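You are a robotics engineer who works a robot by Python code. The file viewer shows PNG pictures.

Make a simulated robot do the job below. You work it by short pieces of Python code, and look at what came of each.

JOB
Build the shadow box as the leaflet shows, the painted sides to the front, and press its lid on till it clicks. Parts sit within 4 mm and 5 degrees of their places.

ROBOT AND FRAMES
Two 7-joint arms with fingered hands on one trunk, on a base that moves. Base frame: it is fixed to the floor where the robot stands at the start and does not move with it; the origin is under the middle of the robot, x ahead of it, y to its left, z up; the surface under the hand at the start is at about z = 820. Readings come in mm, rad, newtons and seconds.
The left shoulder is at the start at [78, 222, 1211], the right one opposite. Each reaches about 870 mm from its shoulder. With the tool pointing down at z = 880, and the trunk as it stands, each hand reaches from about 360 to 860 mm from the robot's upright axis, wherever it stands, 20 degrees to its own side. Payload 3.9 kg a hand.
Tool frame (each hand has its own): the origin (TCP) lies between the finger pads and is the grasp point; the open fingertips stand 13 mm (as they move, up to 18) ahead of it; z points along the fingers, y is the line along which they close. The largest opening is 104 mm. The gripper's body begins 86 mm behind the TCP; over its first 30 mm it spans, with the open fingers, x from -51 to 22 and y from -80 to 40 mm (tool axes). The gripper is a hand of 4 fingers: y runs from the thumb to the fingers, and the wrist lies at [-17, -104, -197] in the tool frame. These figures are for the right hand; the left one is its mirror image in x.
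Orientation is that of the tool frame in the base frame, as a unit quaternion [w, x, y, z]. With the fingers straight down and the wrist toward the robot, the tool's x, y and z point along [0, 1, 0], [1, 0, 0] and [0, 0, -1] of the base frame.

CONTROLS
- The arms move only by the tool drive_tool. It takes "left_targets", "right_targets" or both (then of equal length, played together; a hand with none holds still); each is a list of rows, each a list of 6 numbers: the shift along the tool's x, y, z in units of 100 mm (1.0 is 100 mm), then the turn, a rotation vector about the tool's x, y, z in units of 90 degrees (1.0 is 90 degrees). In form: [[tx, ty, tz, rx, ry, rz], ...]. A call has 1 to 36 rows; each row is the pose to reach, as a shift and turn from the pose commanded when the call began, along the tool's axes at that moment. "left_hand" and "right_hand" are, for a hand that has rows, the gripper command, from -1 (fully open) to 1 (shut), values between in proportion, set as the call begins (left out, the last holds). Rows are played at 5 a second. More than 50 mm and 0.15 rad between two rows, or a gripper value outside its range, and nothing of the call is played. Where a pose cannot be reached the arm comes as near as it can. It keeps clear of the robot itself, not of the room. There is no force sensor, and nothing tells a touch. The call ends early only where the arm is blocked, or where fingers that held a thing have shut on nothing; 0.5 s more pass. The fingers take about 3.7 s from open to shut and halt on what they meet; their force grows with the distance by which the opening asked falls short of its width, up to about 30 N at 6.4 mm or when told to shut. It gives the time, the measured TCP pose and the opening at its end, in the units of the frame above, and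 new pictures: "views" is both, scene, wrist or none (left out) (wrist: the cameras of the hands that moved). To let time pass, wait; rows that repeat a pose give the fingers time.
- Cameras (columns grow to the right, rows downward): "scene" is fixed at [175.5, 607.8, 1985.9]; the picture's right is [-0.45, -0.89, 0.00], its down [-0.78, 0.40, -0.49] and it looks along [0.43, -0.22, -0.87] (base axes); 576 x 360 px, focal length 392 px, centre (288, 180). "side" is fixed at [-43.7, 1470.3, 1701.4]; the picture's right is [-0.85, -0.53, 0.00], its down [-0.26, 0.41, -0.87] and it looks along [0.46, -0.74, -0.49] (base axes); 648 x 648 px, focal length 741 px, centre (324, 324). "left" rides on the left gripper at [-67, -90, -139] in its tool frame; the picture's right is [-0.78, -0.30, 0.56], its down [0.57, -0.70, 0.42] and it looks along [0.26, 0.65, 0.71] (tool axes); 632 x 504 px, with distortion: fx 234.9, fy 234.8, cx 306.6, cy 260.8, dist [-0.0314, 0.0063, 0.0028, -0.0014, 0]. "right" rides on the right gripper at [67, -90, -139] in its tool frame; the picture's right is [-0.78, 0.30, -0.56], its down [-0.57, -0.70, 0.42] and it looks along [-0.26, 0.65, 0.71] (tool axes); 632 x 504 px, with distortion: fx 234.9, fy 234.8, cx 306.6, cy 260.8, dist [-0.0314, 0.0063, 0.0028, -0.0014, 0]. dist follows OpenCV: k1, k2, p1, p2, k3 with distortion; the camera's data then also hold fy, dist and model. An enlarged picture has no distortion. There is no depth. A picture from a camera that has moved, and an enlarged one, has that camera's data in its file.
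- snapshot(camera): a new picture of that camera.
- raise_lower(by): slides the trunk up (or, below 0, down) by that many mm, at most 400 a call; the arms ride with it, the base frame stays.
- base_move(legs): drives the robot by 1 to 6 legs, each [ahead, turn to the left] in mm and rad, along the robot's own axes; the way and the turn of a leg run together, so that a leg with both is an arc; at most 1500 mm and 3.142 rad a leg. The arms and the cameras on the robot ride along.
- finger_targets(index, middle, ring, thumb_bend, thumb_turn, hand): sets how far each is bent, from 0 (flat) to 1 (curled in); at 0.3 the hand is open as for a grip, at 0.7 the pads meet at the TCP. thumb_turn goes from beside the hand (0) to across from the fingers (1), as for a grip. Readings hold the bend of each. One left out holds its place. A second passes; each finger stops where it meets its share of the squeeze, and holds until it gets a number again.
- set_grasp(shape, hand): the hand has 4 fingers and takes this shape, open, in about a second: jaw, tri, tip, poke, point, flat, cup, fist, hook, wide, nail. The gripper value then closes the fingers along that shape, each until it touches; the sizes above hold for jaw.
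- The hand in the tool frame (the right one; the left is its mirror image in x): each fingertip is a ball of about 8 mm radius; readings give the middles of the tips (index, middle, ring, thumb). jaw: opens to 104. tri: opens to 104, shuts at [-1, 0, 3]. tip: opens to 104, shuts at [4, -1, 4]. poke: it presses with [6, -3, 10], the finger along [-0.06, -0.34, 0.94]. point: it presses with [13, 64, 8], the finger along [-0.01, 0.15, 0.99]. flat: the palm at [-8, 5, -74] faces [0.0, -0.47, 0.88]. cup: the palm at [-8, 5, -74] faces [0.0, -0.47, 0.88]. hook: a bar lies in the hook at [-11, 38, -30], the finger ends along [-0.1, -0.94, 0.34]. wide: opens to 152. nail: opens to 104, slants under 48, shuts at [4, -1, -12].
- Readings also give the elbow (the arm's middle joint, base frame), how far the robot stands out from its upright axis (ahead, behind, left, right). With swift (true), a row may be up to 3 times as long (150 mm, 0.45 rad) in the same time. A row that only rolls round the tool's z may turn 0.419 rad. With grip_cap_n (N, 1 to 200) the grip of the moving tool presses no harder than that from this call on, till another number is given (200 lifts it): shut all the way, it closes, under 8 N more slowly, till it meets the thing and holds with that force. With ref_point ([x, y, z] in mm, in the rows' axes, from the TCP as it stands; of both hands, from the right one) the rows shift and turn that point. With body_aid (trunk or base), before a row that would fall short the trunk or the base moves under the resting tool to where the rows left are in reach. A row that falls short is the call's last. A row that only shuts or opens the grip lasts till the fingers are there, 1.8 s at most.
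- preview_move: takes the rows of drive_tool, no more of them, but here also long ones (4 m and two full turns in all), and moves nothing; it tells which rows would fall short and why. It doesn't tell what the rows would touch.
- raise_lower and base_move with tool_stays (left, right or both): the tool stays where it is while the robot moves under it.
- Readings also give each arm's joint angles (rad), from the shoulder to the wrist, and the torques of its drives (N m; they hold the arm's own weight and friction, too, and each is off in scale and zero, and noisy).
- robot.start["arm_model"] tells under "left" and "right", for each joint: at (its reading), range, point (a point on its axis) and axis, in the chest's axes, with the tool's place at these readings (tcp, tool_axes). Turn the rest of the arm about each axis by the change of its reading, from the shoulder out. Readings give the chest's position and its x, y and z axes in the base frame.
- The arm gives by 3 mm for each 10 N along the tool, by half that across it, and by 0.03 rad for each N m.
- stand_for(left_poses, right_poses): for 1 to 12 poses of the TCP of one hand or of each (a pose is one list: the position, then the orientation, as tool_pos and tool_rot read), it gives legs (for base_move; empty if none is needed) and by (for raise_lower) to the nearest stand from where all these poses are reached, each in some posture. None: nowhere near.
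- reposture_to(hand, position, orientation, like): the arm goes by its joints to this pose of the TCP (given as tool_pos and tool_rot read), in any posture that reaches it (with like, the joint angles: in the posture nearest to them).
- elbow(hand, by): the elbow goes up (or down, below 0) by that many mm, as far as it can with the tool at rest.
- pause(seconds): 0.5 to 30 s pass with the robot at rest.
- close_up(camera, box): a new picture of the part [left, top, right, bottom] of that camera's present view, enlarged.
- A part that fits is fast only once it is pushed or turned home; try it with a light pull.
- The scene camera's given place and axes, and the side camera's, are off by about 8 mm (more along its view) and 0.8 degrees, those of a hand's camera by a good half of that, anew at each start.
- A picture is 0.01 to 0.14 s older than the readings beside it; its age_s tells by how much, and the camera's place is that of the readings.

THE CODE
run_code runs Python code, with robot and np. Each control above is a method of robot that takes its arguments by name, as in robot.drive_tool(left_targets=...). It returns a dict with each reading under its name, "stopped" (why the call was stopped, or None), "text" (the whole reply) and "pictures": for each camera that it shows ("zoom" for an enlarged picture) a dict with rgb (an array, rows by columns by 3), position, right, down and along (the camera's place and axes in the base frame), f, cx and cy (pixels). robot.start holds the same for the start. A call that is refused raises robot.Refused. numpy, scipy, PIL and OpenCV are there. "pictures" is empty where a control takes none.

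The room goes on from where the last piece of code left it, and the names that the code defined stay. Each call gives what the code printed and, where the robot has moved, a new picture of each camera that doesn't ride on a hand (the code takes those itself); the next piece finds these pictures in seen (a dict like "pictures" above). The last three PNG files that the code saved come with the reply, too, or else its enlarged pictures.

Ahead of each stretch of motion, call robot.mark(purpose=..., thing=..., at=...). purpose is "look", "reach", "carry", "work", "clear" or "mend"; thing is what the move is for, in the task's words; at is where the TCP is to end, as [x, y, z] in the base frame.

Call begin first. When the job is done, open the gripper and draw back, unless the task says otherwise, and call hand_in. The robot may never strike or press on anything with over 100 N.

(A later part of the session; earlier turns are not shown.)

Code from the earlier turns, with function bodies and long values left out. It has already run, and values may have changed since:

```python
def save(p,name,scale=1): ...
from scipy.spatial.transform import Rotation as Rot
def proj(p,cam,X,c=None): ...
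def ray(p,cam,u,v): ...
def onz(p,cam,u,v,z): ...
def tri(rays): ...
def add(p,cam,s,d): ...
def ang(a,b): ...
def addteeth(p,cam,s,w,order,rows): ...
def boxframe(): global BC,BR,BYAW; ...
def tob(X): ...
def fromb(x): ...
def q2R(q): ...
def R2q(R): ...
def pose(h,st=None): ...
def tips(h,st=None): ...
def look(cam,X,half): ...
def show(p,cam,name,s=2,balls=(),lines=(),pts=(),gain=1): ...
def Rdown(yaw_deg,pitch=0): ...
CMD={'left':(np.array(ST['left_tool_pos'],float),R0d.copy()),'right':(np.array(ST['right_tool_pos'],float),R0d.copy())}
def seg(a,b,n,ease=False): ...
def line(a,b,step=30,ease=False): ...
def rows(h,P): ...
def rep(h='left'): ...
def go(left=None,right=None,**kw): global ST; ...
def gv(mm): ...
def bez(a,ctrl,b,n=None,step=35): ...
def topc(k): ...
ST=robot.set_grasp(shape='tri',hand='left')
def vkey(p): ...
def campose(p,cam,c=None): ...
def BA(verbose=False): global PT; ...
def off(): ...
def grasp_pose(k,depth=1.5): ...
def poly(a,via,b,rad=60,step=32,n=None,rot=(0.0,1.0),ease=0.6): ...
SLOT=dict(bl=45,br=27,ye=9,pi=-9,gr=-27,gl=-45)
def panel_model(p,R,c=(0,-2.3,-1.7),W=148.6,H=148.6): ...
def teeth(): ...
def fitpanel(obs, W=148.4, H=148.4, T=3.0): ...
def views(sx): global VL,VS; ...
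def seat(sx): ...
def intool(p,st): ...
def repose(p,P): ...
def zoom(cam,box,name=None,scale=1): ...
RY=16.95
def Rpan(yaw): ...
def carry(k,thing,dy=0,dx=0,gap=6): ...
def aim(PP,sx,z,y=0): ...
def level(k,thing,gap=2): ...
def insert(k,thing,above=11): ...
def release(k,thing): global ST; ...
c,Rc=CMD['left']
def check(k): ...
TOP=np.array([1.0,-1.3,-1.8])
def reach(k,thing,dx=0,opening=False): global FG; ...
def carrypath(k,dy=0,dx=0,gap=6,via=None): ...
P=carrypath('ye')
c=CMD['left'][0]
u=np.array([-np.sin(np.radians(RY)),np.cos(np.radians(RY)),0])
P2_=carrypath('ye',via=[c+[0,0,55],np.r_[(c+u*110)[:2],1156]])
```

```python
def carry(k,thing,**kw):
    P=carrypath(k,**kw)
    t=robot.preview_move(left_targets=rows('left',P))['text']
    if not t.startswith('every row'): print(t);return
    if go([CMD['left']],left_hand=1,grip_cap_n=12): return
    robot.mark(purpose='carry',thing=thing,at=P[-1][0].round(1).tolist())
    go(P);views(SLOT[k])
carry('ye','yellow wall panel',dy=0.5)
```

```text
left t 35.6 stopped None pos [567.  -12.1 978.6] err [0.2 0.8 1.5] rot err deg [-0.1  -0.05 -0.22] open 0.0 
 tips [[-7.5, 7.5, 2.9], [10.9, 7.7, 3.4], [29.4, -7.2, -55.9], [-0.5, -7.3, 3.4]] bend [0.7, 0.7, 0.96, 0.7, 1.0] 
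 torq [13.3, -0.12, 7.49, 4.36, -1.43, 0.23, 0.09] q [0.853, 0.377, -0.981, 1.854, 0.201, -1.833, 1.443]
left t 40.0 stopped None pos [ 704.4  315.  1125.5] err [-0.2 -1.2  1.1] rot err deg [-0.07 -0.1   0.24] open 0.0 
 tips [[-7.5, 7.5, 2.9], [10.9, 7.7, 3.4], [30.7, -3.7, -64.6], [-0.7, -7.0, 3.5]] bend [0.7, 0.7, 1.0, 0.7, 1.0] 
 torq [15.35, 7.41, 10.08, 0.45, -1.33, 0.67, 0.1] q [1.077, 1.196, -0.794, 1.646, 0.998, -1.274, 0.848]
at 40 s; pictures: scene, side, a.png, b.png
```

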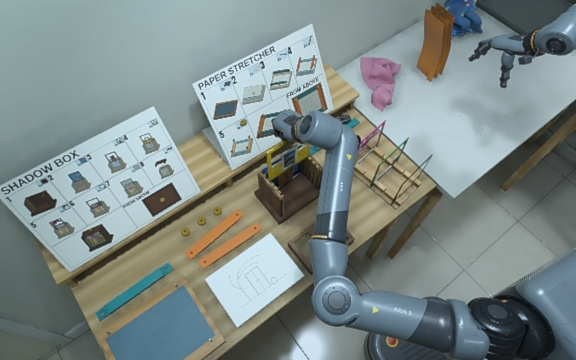

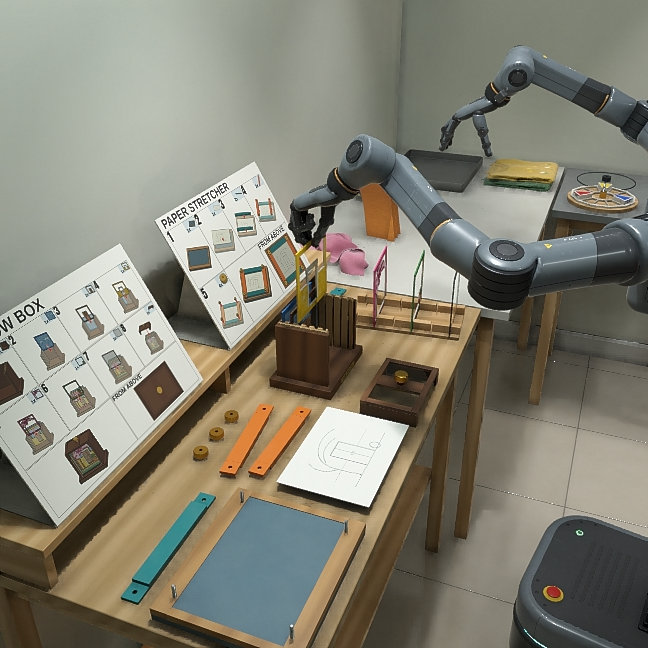

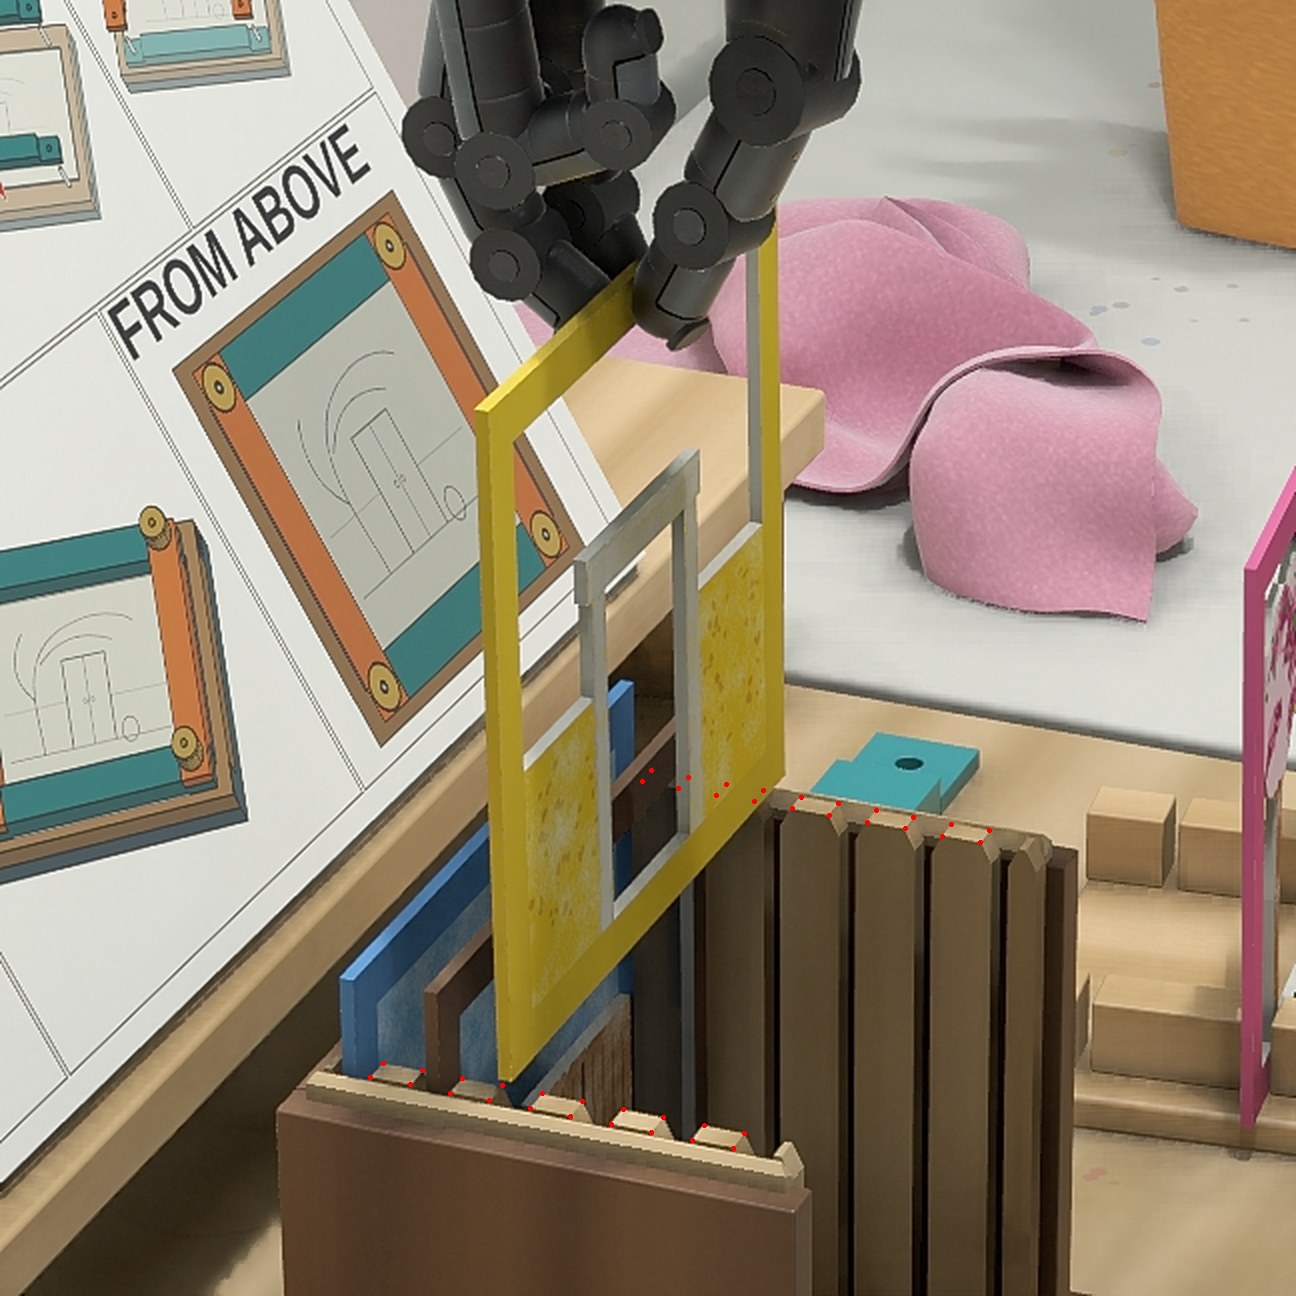

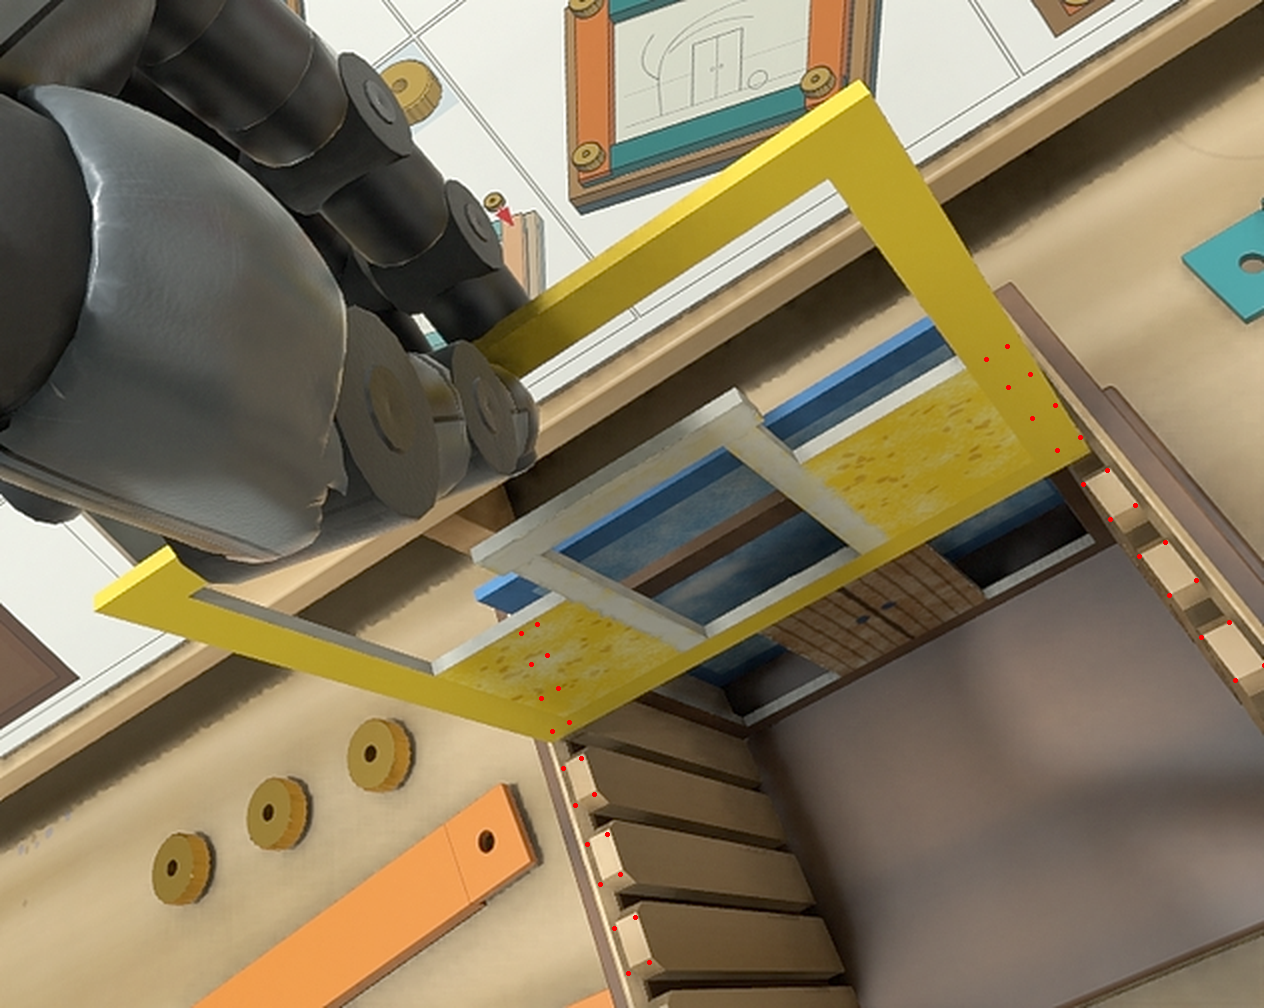

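```python
PP=fitpanel([(VS,'side',2,dict(TL=(488,412),BL=(511,1081),BR=(785,774))),(VL,'left',2,dict(TL=(95,611),TR=(872,92),BR=(1091,451),BL=(554,742)))])
print(aim(PP,9,PP[0][2])[0]-CMD['left'][0])
```

```text
foot (box frame) [ 10.33  -0.75 975.35] rot deg [-0.12  0.43 -0.63] res [ 0.5 -0.  -0.2 -0.7  0.5  0.6  0.7 -0.  -0.7  0.1  0.3 -0.2 -0.6 -0. ]
top in tool [1.2 1.3 0.7] foot in tool [  1.8 -13.1 149.6]
[-2.48117215 -0.0207781  -0.00322786]
at 40 s; pictures: none, as the robot has not moved
```

```python
def insert(k,thing,zend=1002.3,w=1.0):
    o,R=PP;f=tob(o);e=np.degrees(Rot.from_matrix(BR.T@R).as_rotvec())
    A=aim(PP,SLOT[k],f[2])
    assert abs(f[0]-SLOT[k])<2.5 and abs(f[1])<2.5 and np.abs(e).max()<1.6,(f,e)
    A=seg(CMD['left'],A,10)[int(round(w*10))-1];D=A[0][2]-zend
    robot.mark(purpose='carry',thing=thing,at=(A[0]-[0,0,D]).round(1).tolist())
    return go([(A[0]-[0,0,D*u],A[1]) for u in (.02,.06,.115,.2,.33,.48,.63,.77,.88,.96,1)])
def release(k,thing):
    c,Rc=CMD['left']
    robot.mark(purpose='clear',thing=thing,at=c.round(1).tolist())
    go([CMD['left']],left_hand=gv(22));check(k)
if not insert('ye','yellow wall panel'):
    check('ye')
```

```text
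left t 42.6 stopped None pos [ 702.6  315.8 1002.8] err [ 0.5 -0.4  0.5] rot err deg [-0.1  -0.02  0.2 ] open 0.0 
 tips [[-7.5, 7.5, 2.9], [10.8, 8.3, 3.9], [30.7, -3.7, -64.6], [-0.7, -7.0, 3.5]] bend [0.7, 0.7, 1.0, 0.7, 1.0] 
 torq [15.53, 7.25, 10.33, 0.71, -1.19, 0.48, 0.03] q [0.883, 1.164, -0.885, 1.674, 0.805, -1.075, 0.984]
at 43 s; pictures: scene, side, c.png
```

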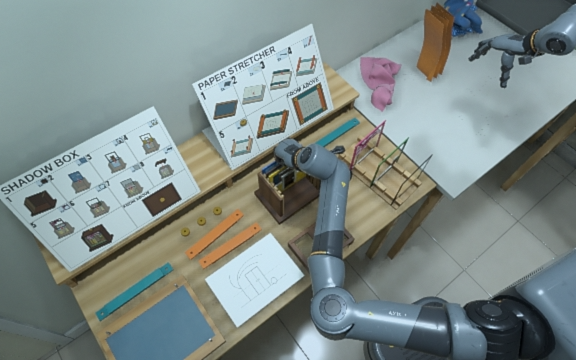

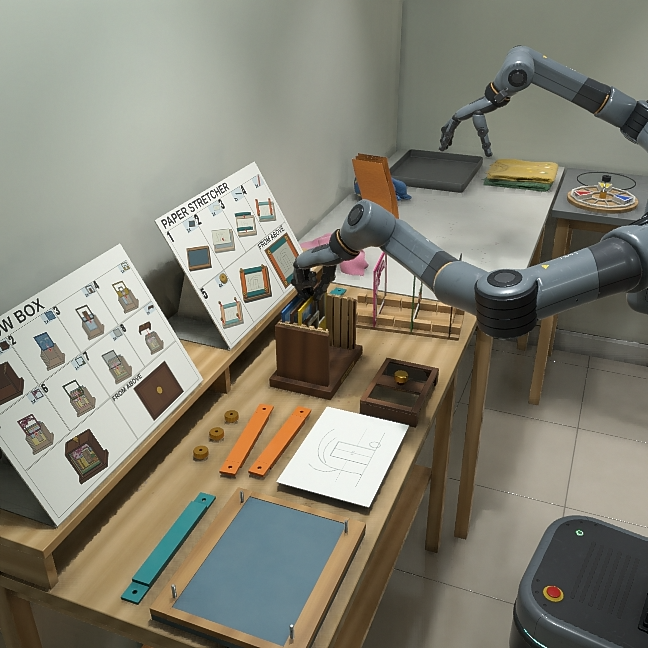

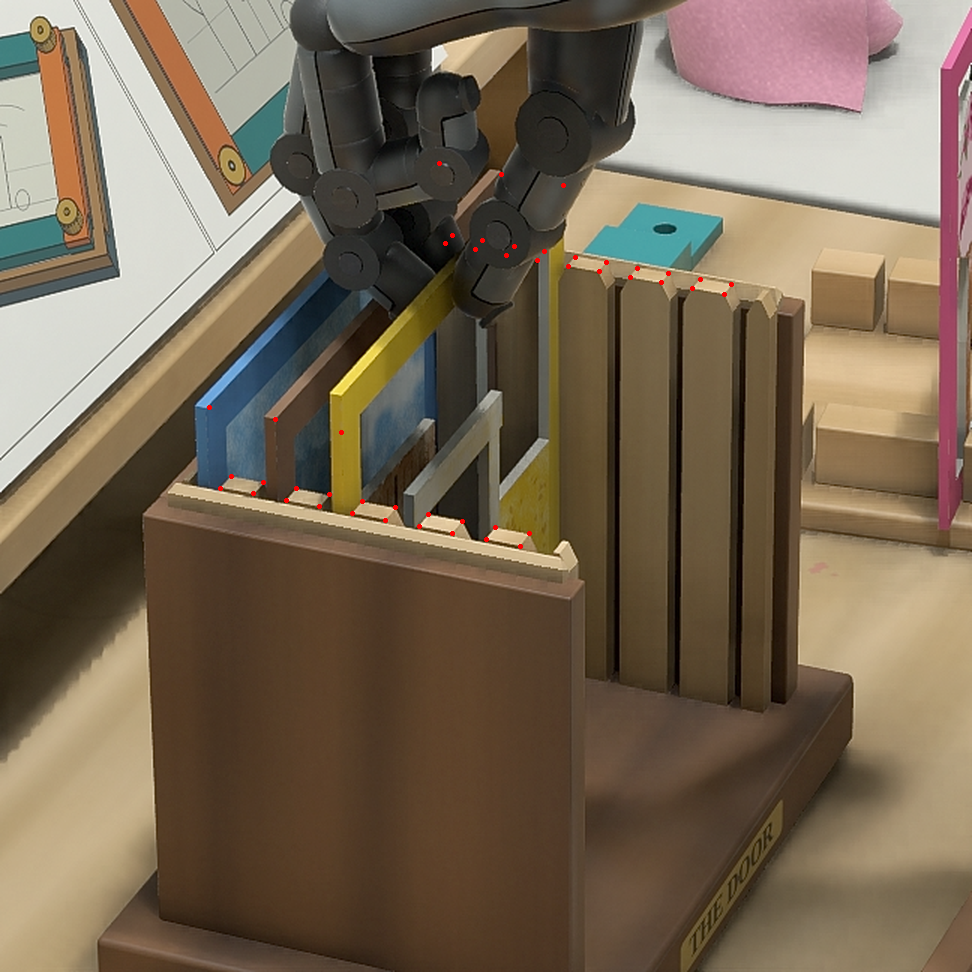

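```python
def reach(k,thing,prev,dx=0):
    R=Rpan(RY);g=topc(k)-R@TOP+dx*np.array([np.cos(np.radians(RY)),np.sin(np.radians(RY)),0])-[0,0,0.8]
    c,Rc=CMD['left'];zt=1048
    pre=[(c+[0,0,0.5],Rc),(c+[0,0,2],Rc),(c+[0,0,6],Rc)]
    P=pre+poly(pre[-1],[[c[0],c[1],zt],[g[0],g[1],zt-5]],(g,R),rad=[25,45],step=28,rot=(0.15,0.8),ease=0.9)
    t=robot.preview_move(left_targets=rows('left',P))['text']
    if not t.startswith('every row'): print(t);return
    robot.mark(purpose='reach',thing=thing,at=g.round(1).tolist())
    if go(P,left_hand=gv(22)): return
    global FG
    FG=look('left',g+[0,-20,-20],110);show(FG,'left','b.png',1.5,pts=[PT[k+'TL'],PT[k+'TR']],gain=1.6)
    F=look('side',g+[0,0,-30],54);show(F,'side','a.png',1.5,pts=[PT[k+'TL'],PT[k+'TR']],gain=1.6)
    check(prev)
reach('pi','pink tree panel','ye',dx=-0.5)
```

```text
left t 47.3 stopped None pos [699.5  26.2 977. ] err [ 1.  -0.7  0.9] rot err deg [ 0.21 -0.   -0.05] open 20.8 
 tips [[-8.1, 19.6, 4.4], [10.5, 18.5, 4.0], [30.1, -7.1, -54.9], [0.8, -19.7, 2.8]] bend [0.61, 0.62, 0.95, 0.62, 1.0] 
 torq [17.44, 3.61, 9.29, 2.35, -1.44, 0.22, 0.1] q [1.171, 0.513, -1.148, 1.45, 0.536, -1.442, 1.447]
at 47 s; pictures: scene, side, b.png, a.png, c.png
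```

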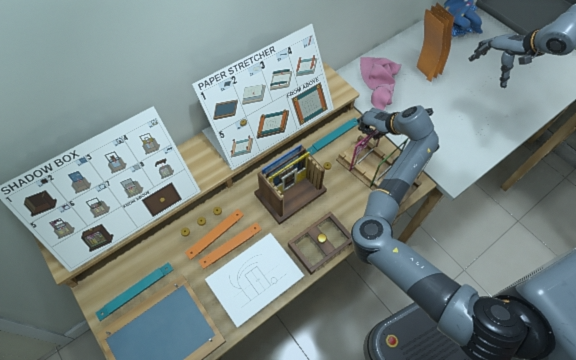

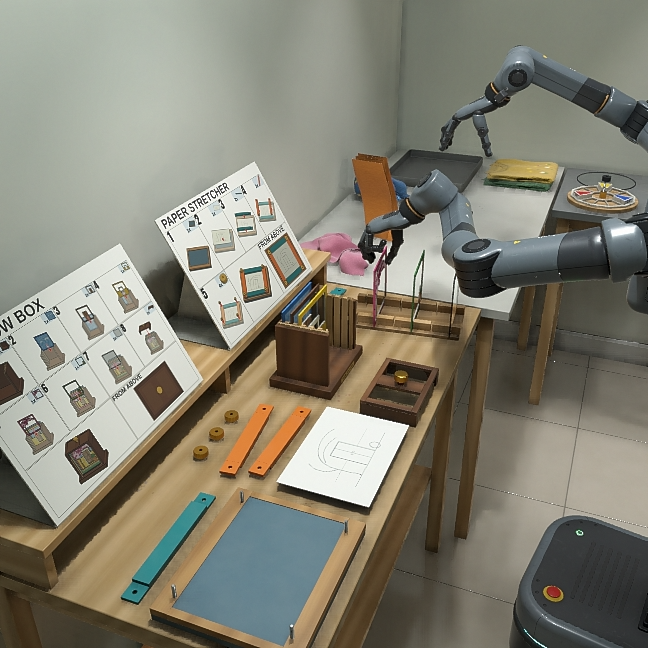

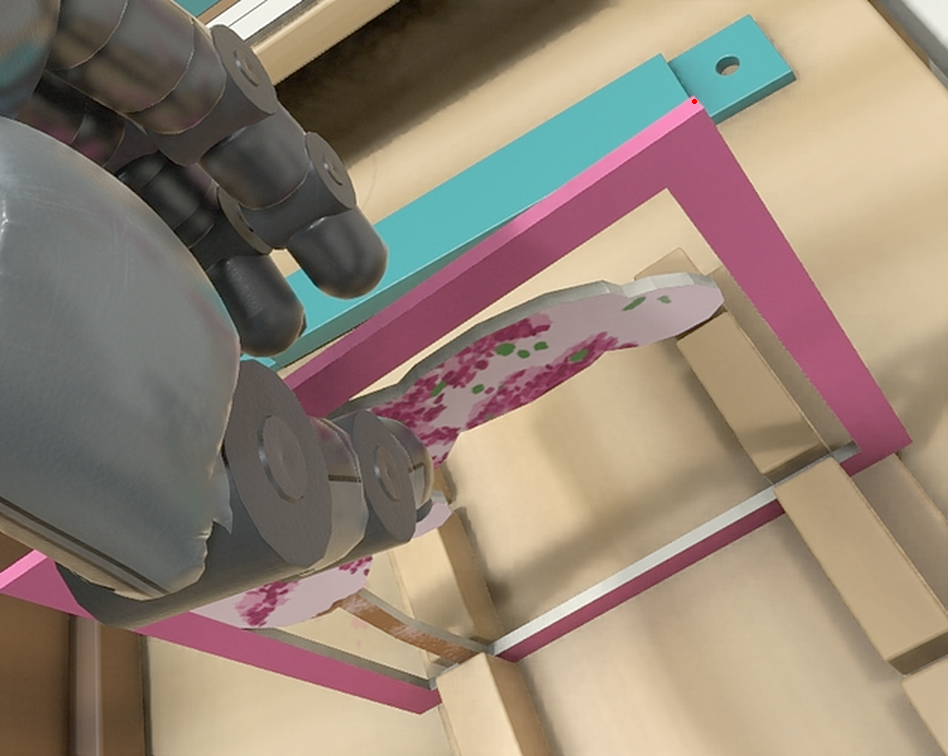

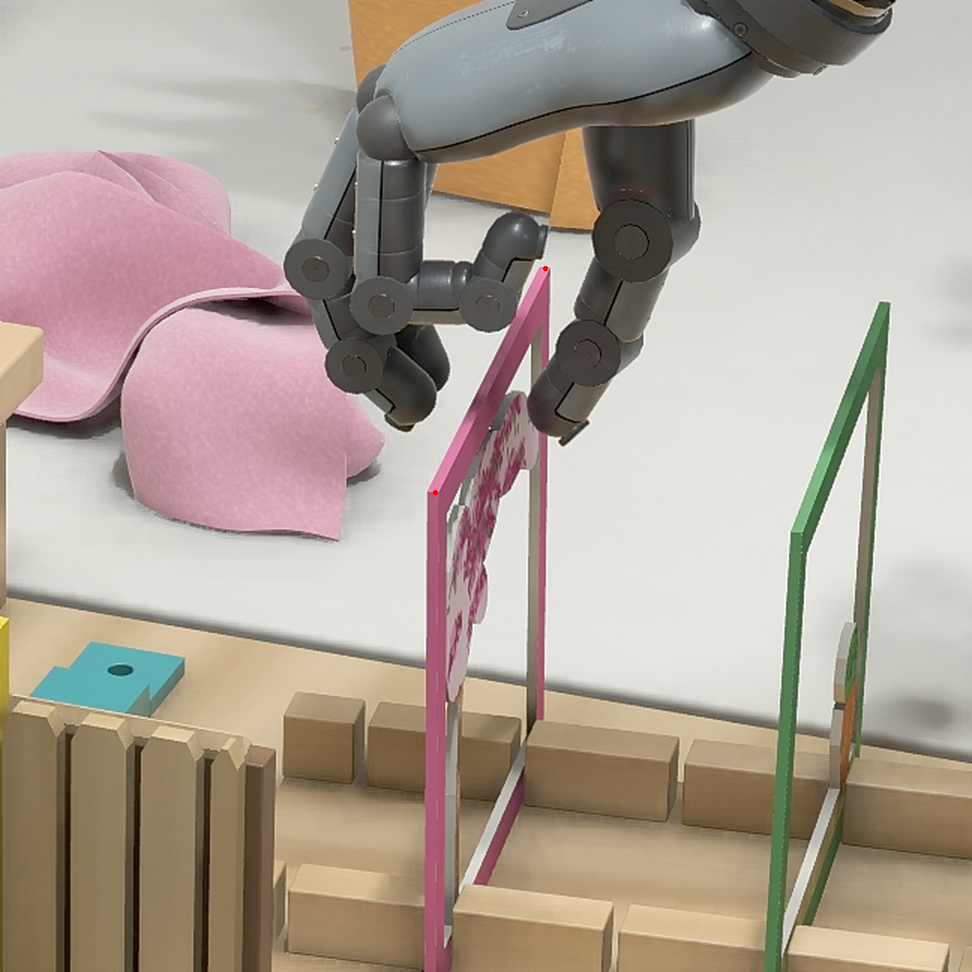

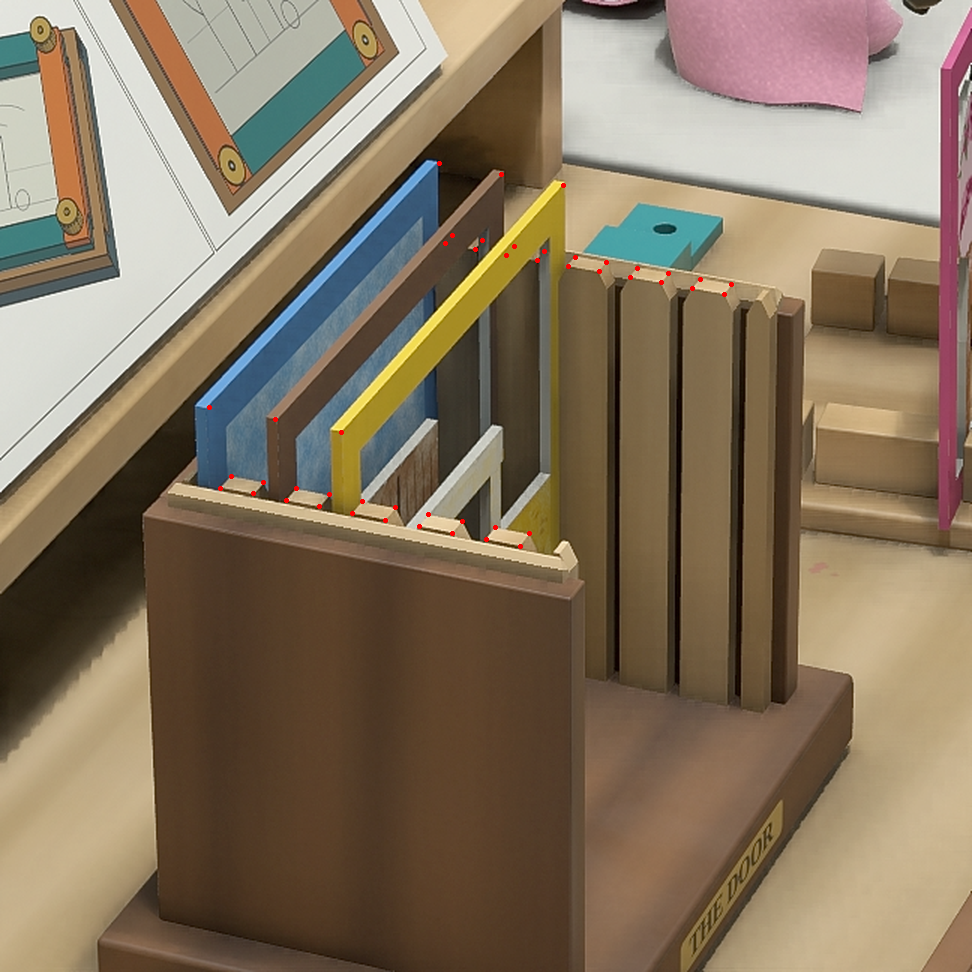

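```python
carry('pi','pink tree panel',dy=0,dx=-0.5)
```

```text
left t 49.0 stopped None pos [699.4  26.2 976.8] err [ 0.9 -0.7  0.7] rot err deg [ 0.07 -0.03 -0.38] open 1.2 
 tips [[-6.9, 6.1, 3.0], [11.2, 6.7, 3.5], [30.8, -7.7, -58.3], [0.1, -8.1, 1.7]] bend [0.71, 0.71, 0.98, 0.69, 1.0] 
 torq [17.34, 2.88, 9.19, 2.16, -1.36, 0.18, 0.08] q [1.171, 0.513, -1.148, 1.45, 0.536, -1.44, 1.447]
left t 52.9 stopped None pos [ 686.8  311.3 1126.4] err [ 0.4 -1.1  2. ] rot err deg [-0.04 -0.27  0.01] open 0.8 
 tips [[-6.5, 7.0, 3.0], [10.5, 4.6, 3.1], [30.1, -4.8, -64.3], [0.1, -8.1, 1.7]] bend [0.7, 0.71, 1.0, 0.69, 1.0] 
 torq [15.48, 6.83, 9.77, 0.67, -1.31, 0.7, 0.03] q [0.986, 1.19, -0.679, 1.728, 0.96, -1.332, 0.85]
at 53 s; pictures: scene, side, a.png, b.png
```

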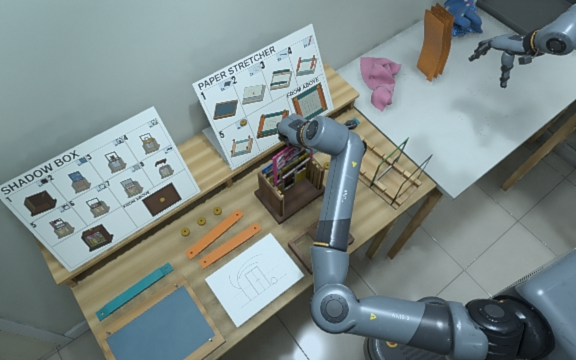

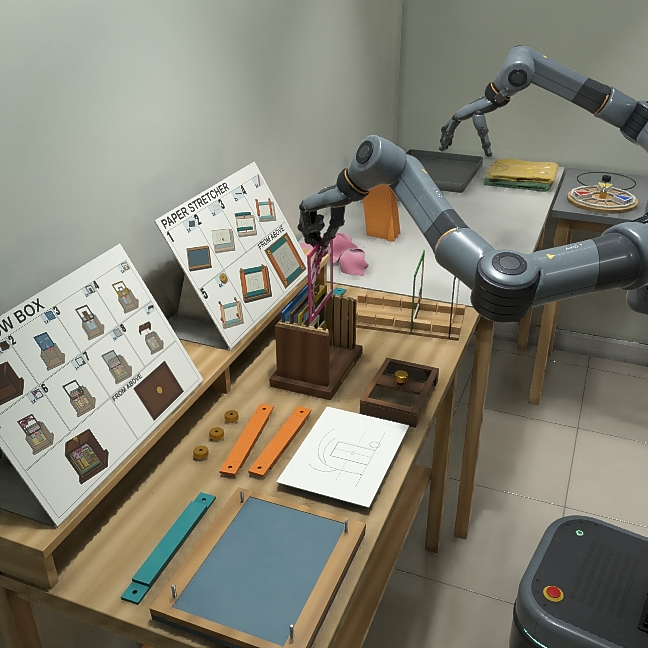

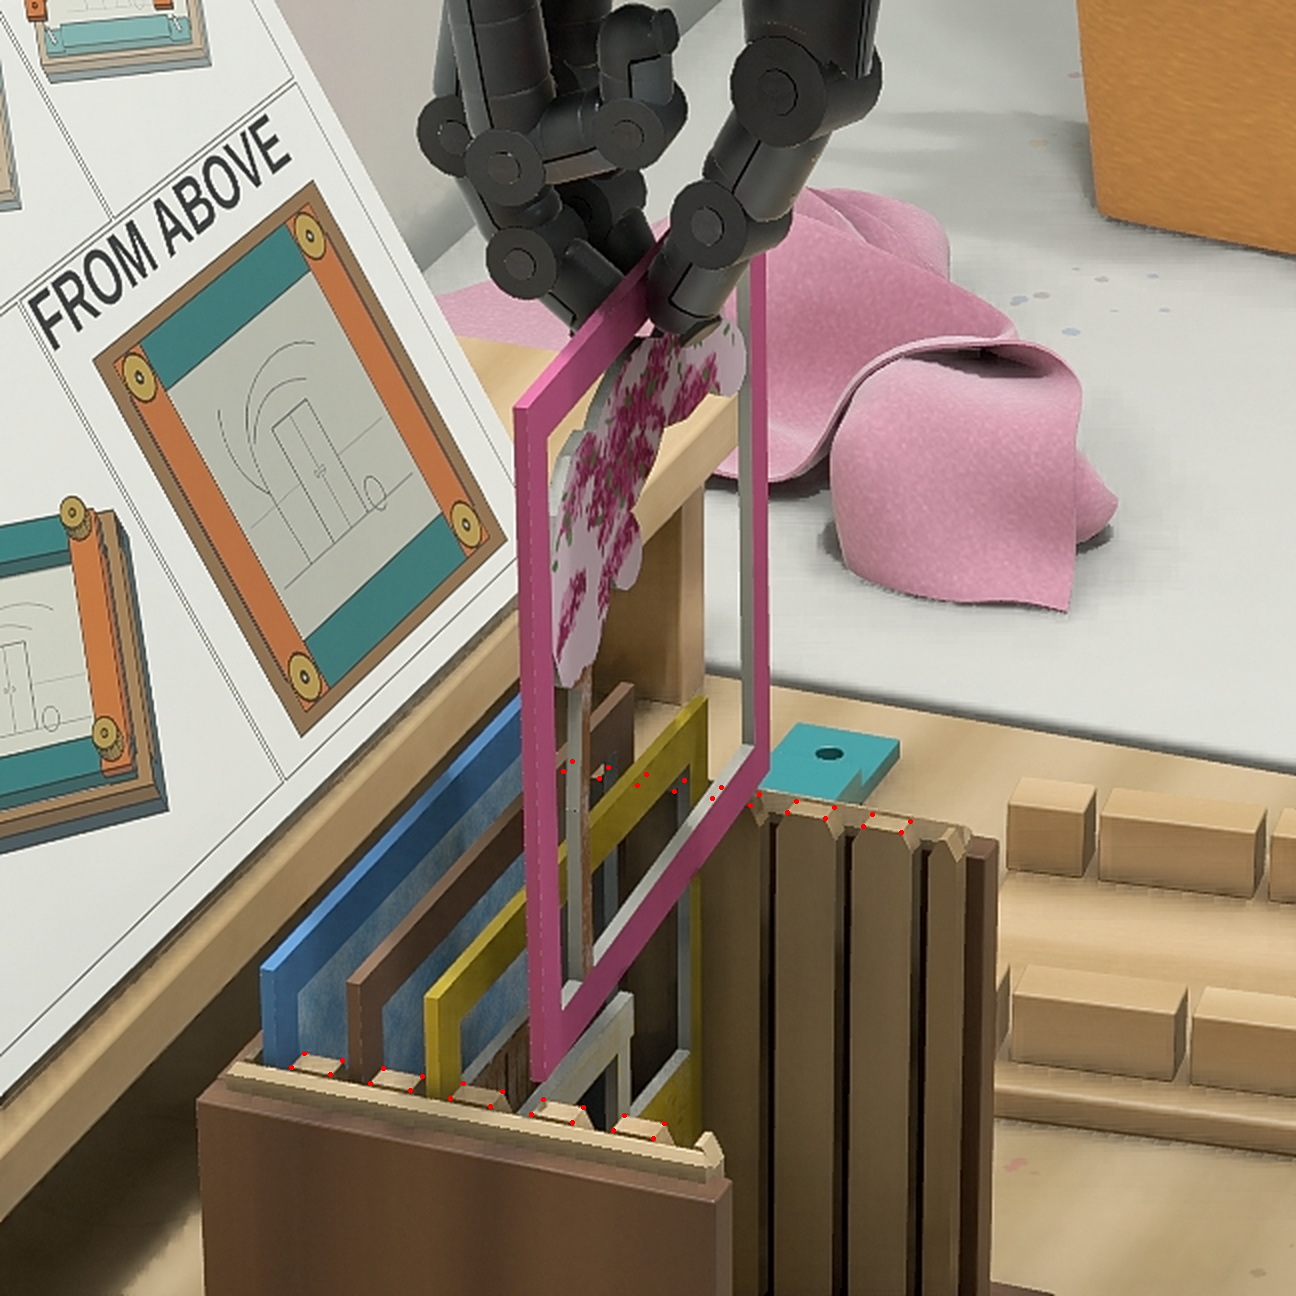

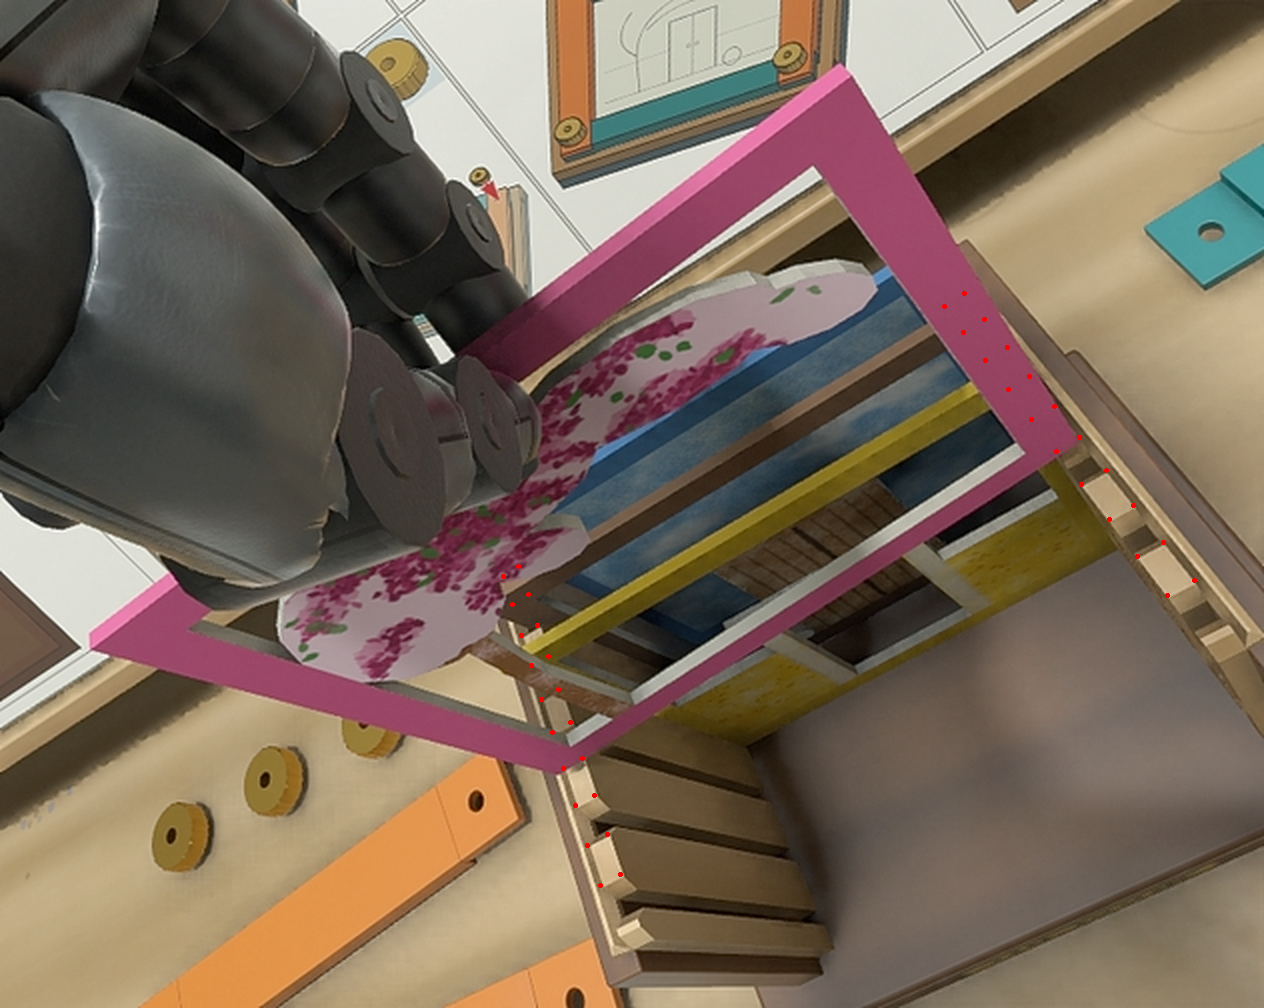

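```python
PP=fitpanel([(VS,'side',2,dict(TL=(526,409),BL=(544,1083),BR=(770,772))),(VL,'left',2,dict(TL=(90,648),TR=(853,78),BR=(1079,442),BL=(561,774)))])
e=np.degrees(Rot.from_matrix(BR.T@PP[1]).as_rotvec())
if np.abs(e).max()<8: level('pi','pink tree panel')
```

```text
foot (box frame) [-10.27  -0.2  977.02] rot deg [0.1  0.62 3.15] res [ 0.6  1.2  0.3  0.6  0.6  0.3 -0.4  0.1  0.1 -1.1  0.5 -0.  -1.7 -0.8]
top in tool [ 1.8 -0.7 -0.3] foot in tool [  2.9 -16.1 148.5]
left t 53.7 stopped None pos [ 685.8  312.3 1121.2] err [-0.2 -0.4  1.3] rot err deg [-0.06  0.21 -0.1 ] open 0.8 
 tips [[-6.5, 7.0, 3.0], [10.5, 4.6, 3.1], [30.1, -4.8, -64.3], [0.1, -8.1, 1.7]] bend [0.7, 0.71, 1.0, 0.69, 1.0] 
 torq [14.61, 7.72, 10.29, 0.57, -1.14, 0.74, 0.02] q [0.96, 1.204, -0.663, 1.735, 0.986, -1.29, 0.798]
at 54 s; pictures: scene, side, a.png, b.png
```

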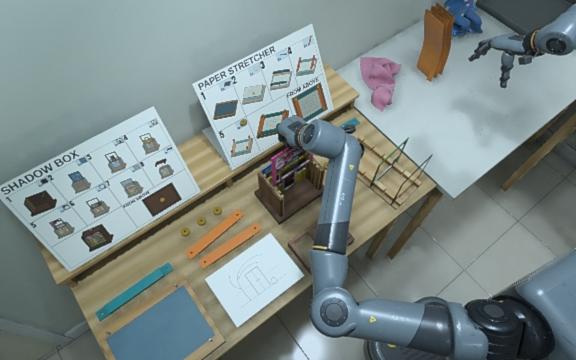

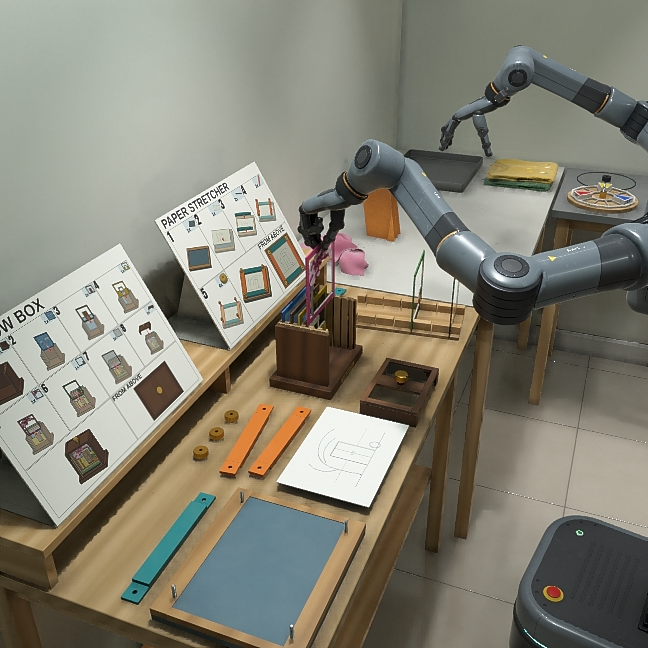

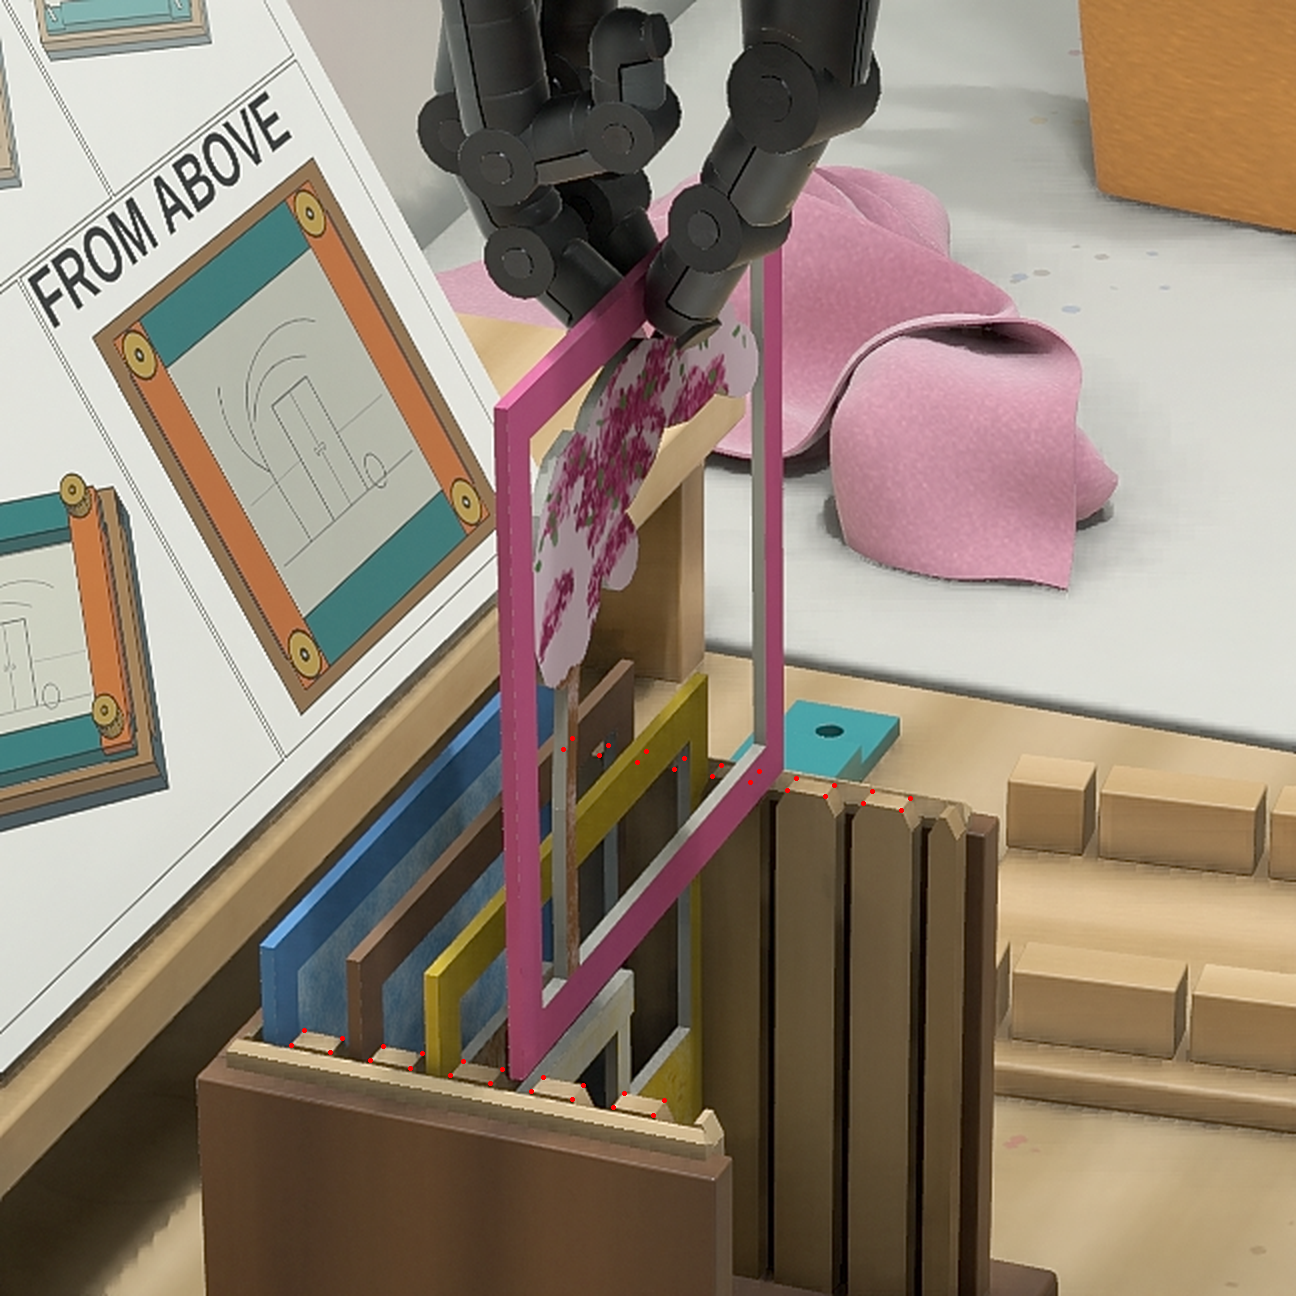

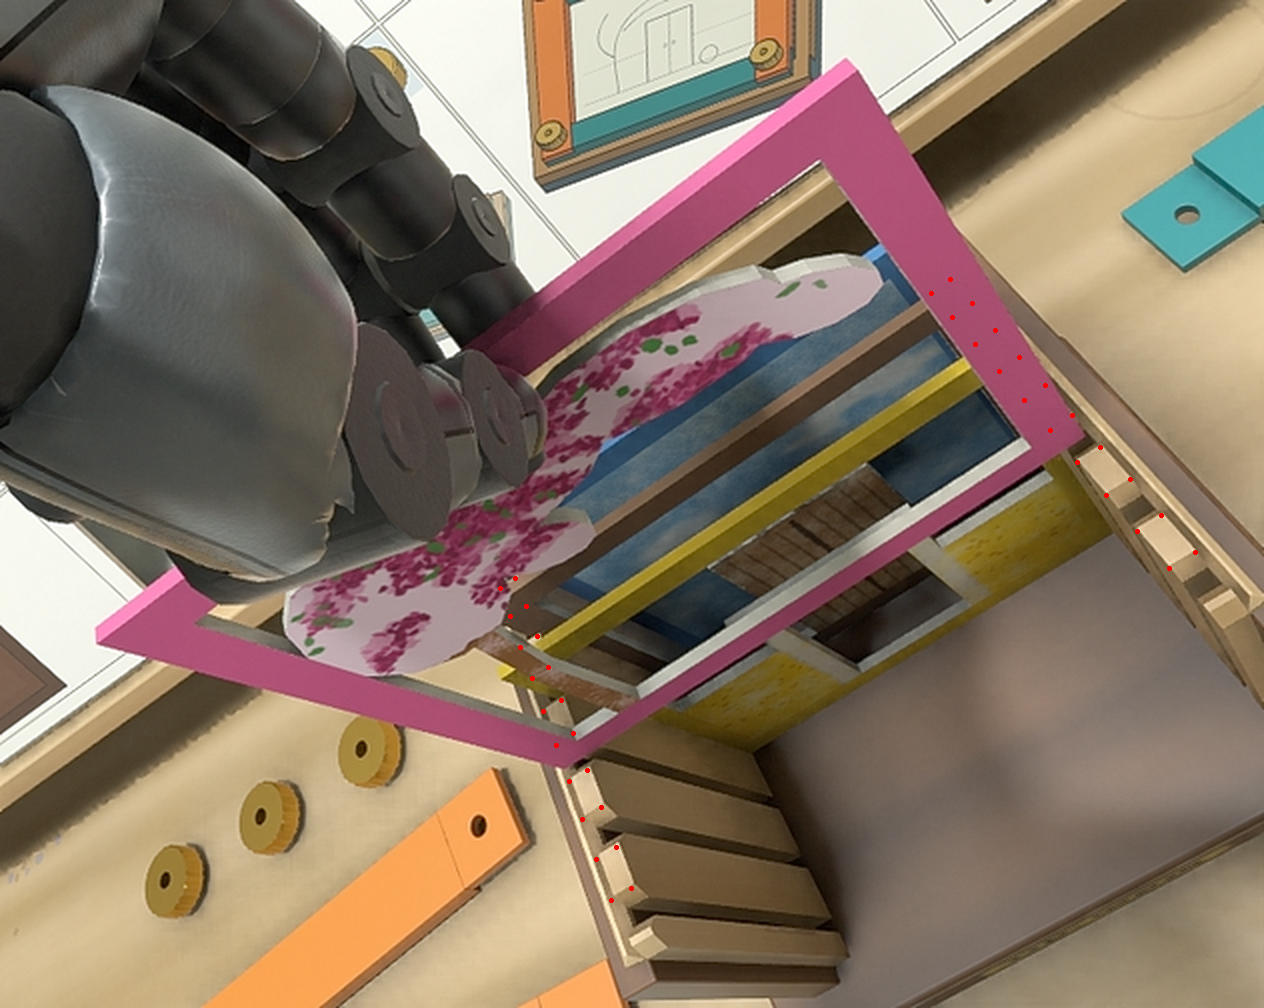

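```python
PP=fitpanel([(VS,'side',2,dict(TL=(507,410),BL=(522,1081),BR=(784,772))),(VL,'left',2,dict(TL=(96,643),TR=(859,71),BR=(1085,436),BL=(566,768)))])
if not insert('pi','pink tree panel',w=0.7): check('pi')
```

```text
foot (box frame) [ -9.22   0.02 972.09] rot deg [-0.02  0.16  0.09] res [ 0.6  0.7 -0.3 -0.6 -0.4 -0.1  0.4 -0.2 -0.4 -0.2  0.7  0.6 -0.7  0.1]
top in tool [ 1.1 -0.1 -0.5] foot in tool [  2.  -14.6 148.4]
left t 56.3 stopped None pos [ 687.2  312.1 1003.6] err [ 1.3 -0.5  1.3] rot err deg [-0.09  0.32 -0.04] open 0.8 
 tips [[-6.5, 7.0, 3.0], [10.5, 4.6, 3.1], [30.1, -4.8, -64.3], [0.1, -8.1, 1.7]] bend [0.7, 0.71, 1.0, 0.69, 1.0] 
 torq [14.39, 7.78, 10.41, 1.74, -1.24, 0.57, 0.05] q [0.773, 1.159, -0.754, 1.737, 0.803, -1.087, 0.89]
at 56 s; pictures: scene, side, c.png
```

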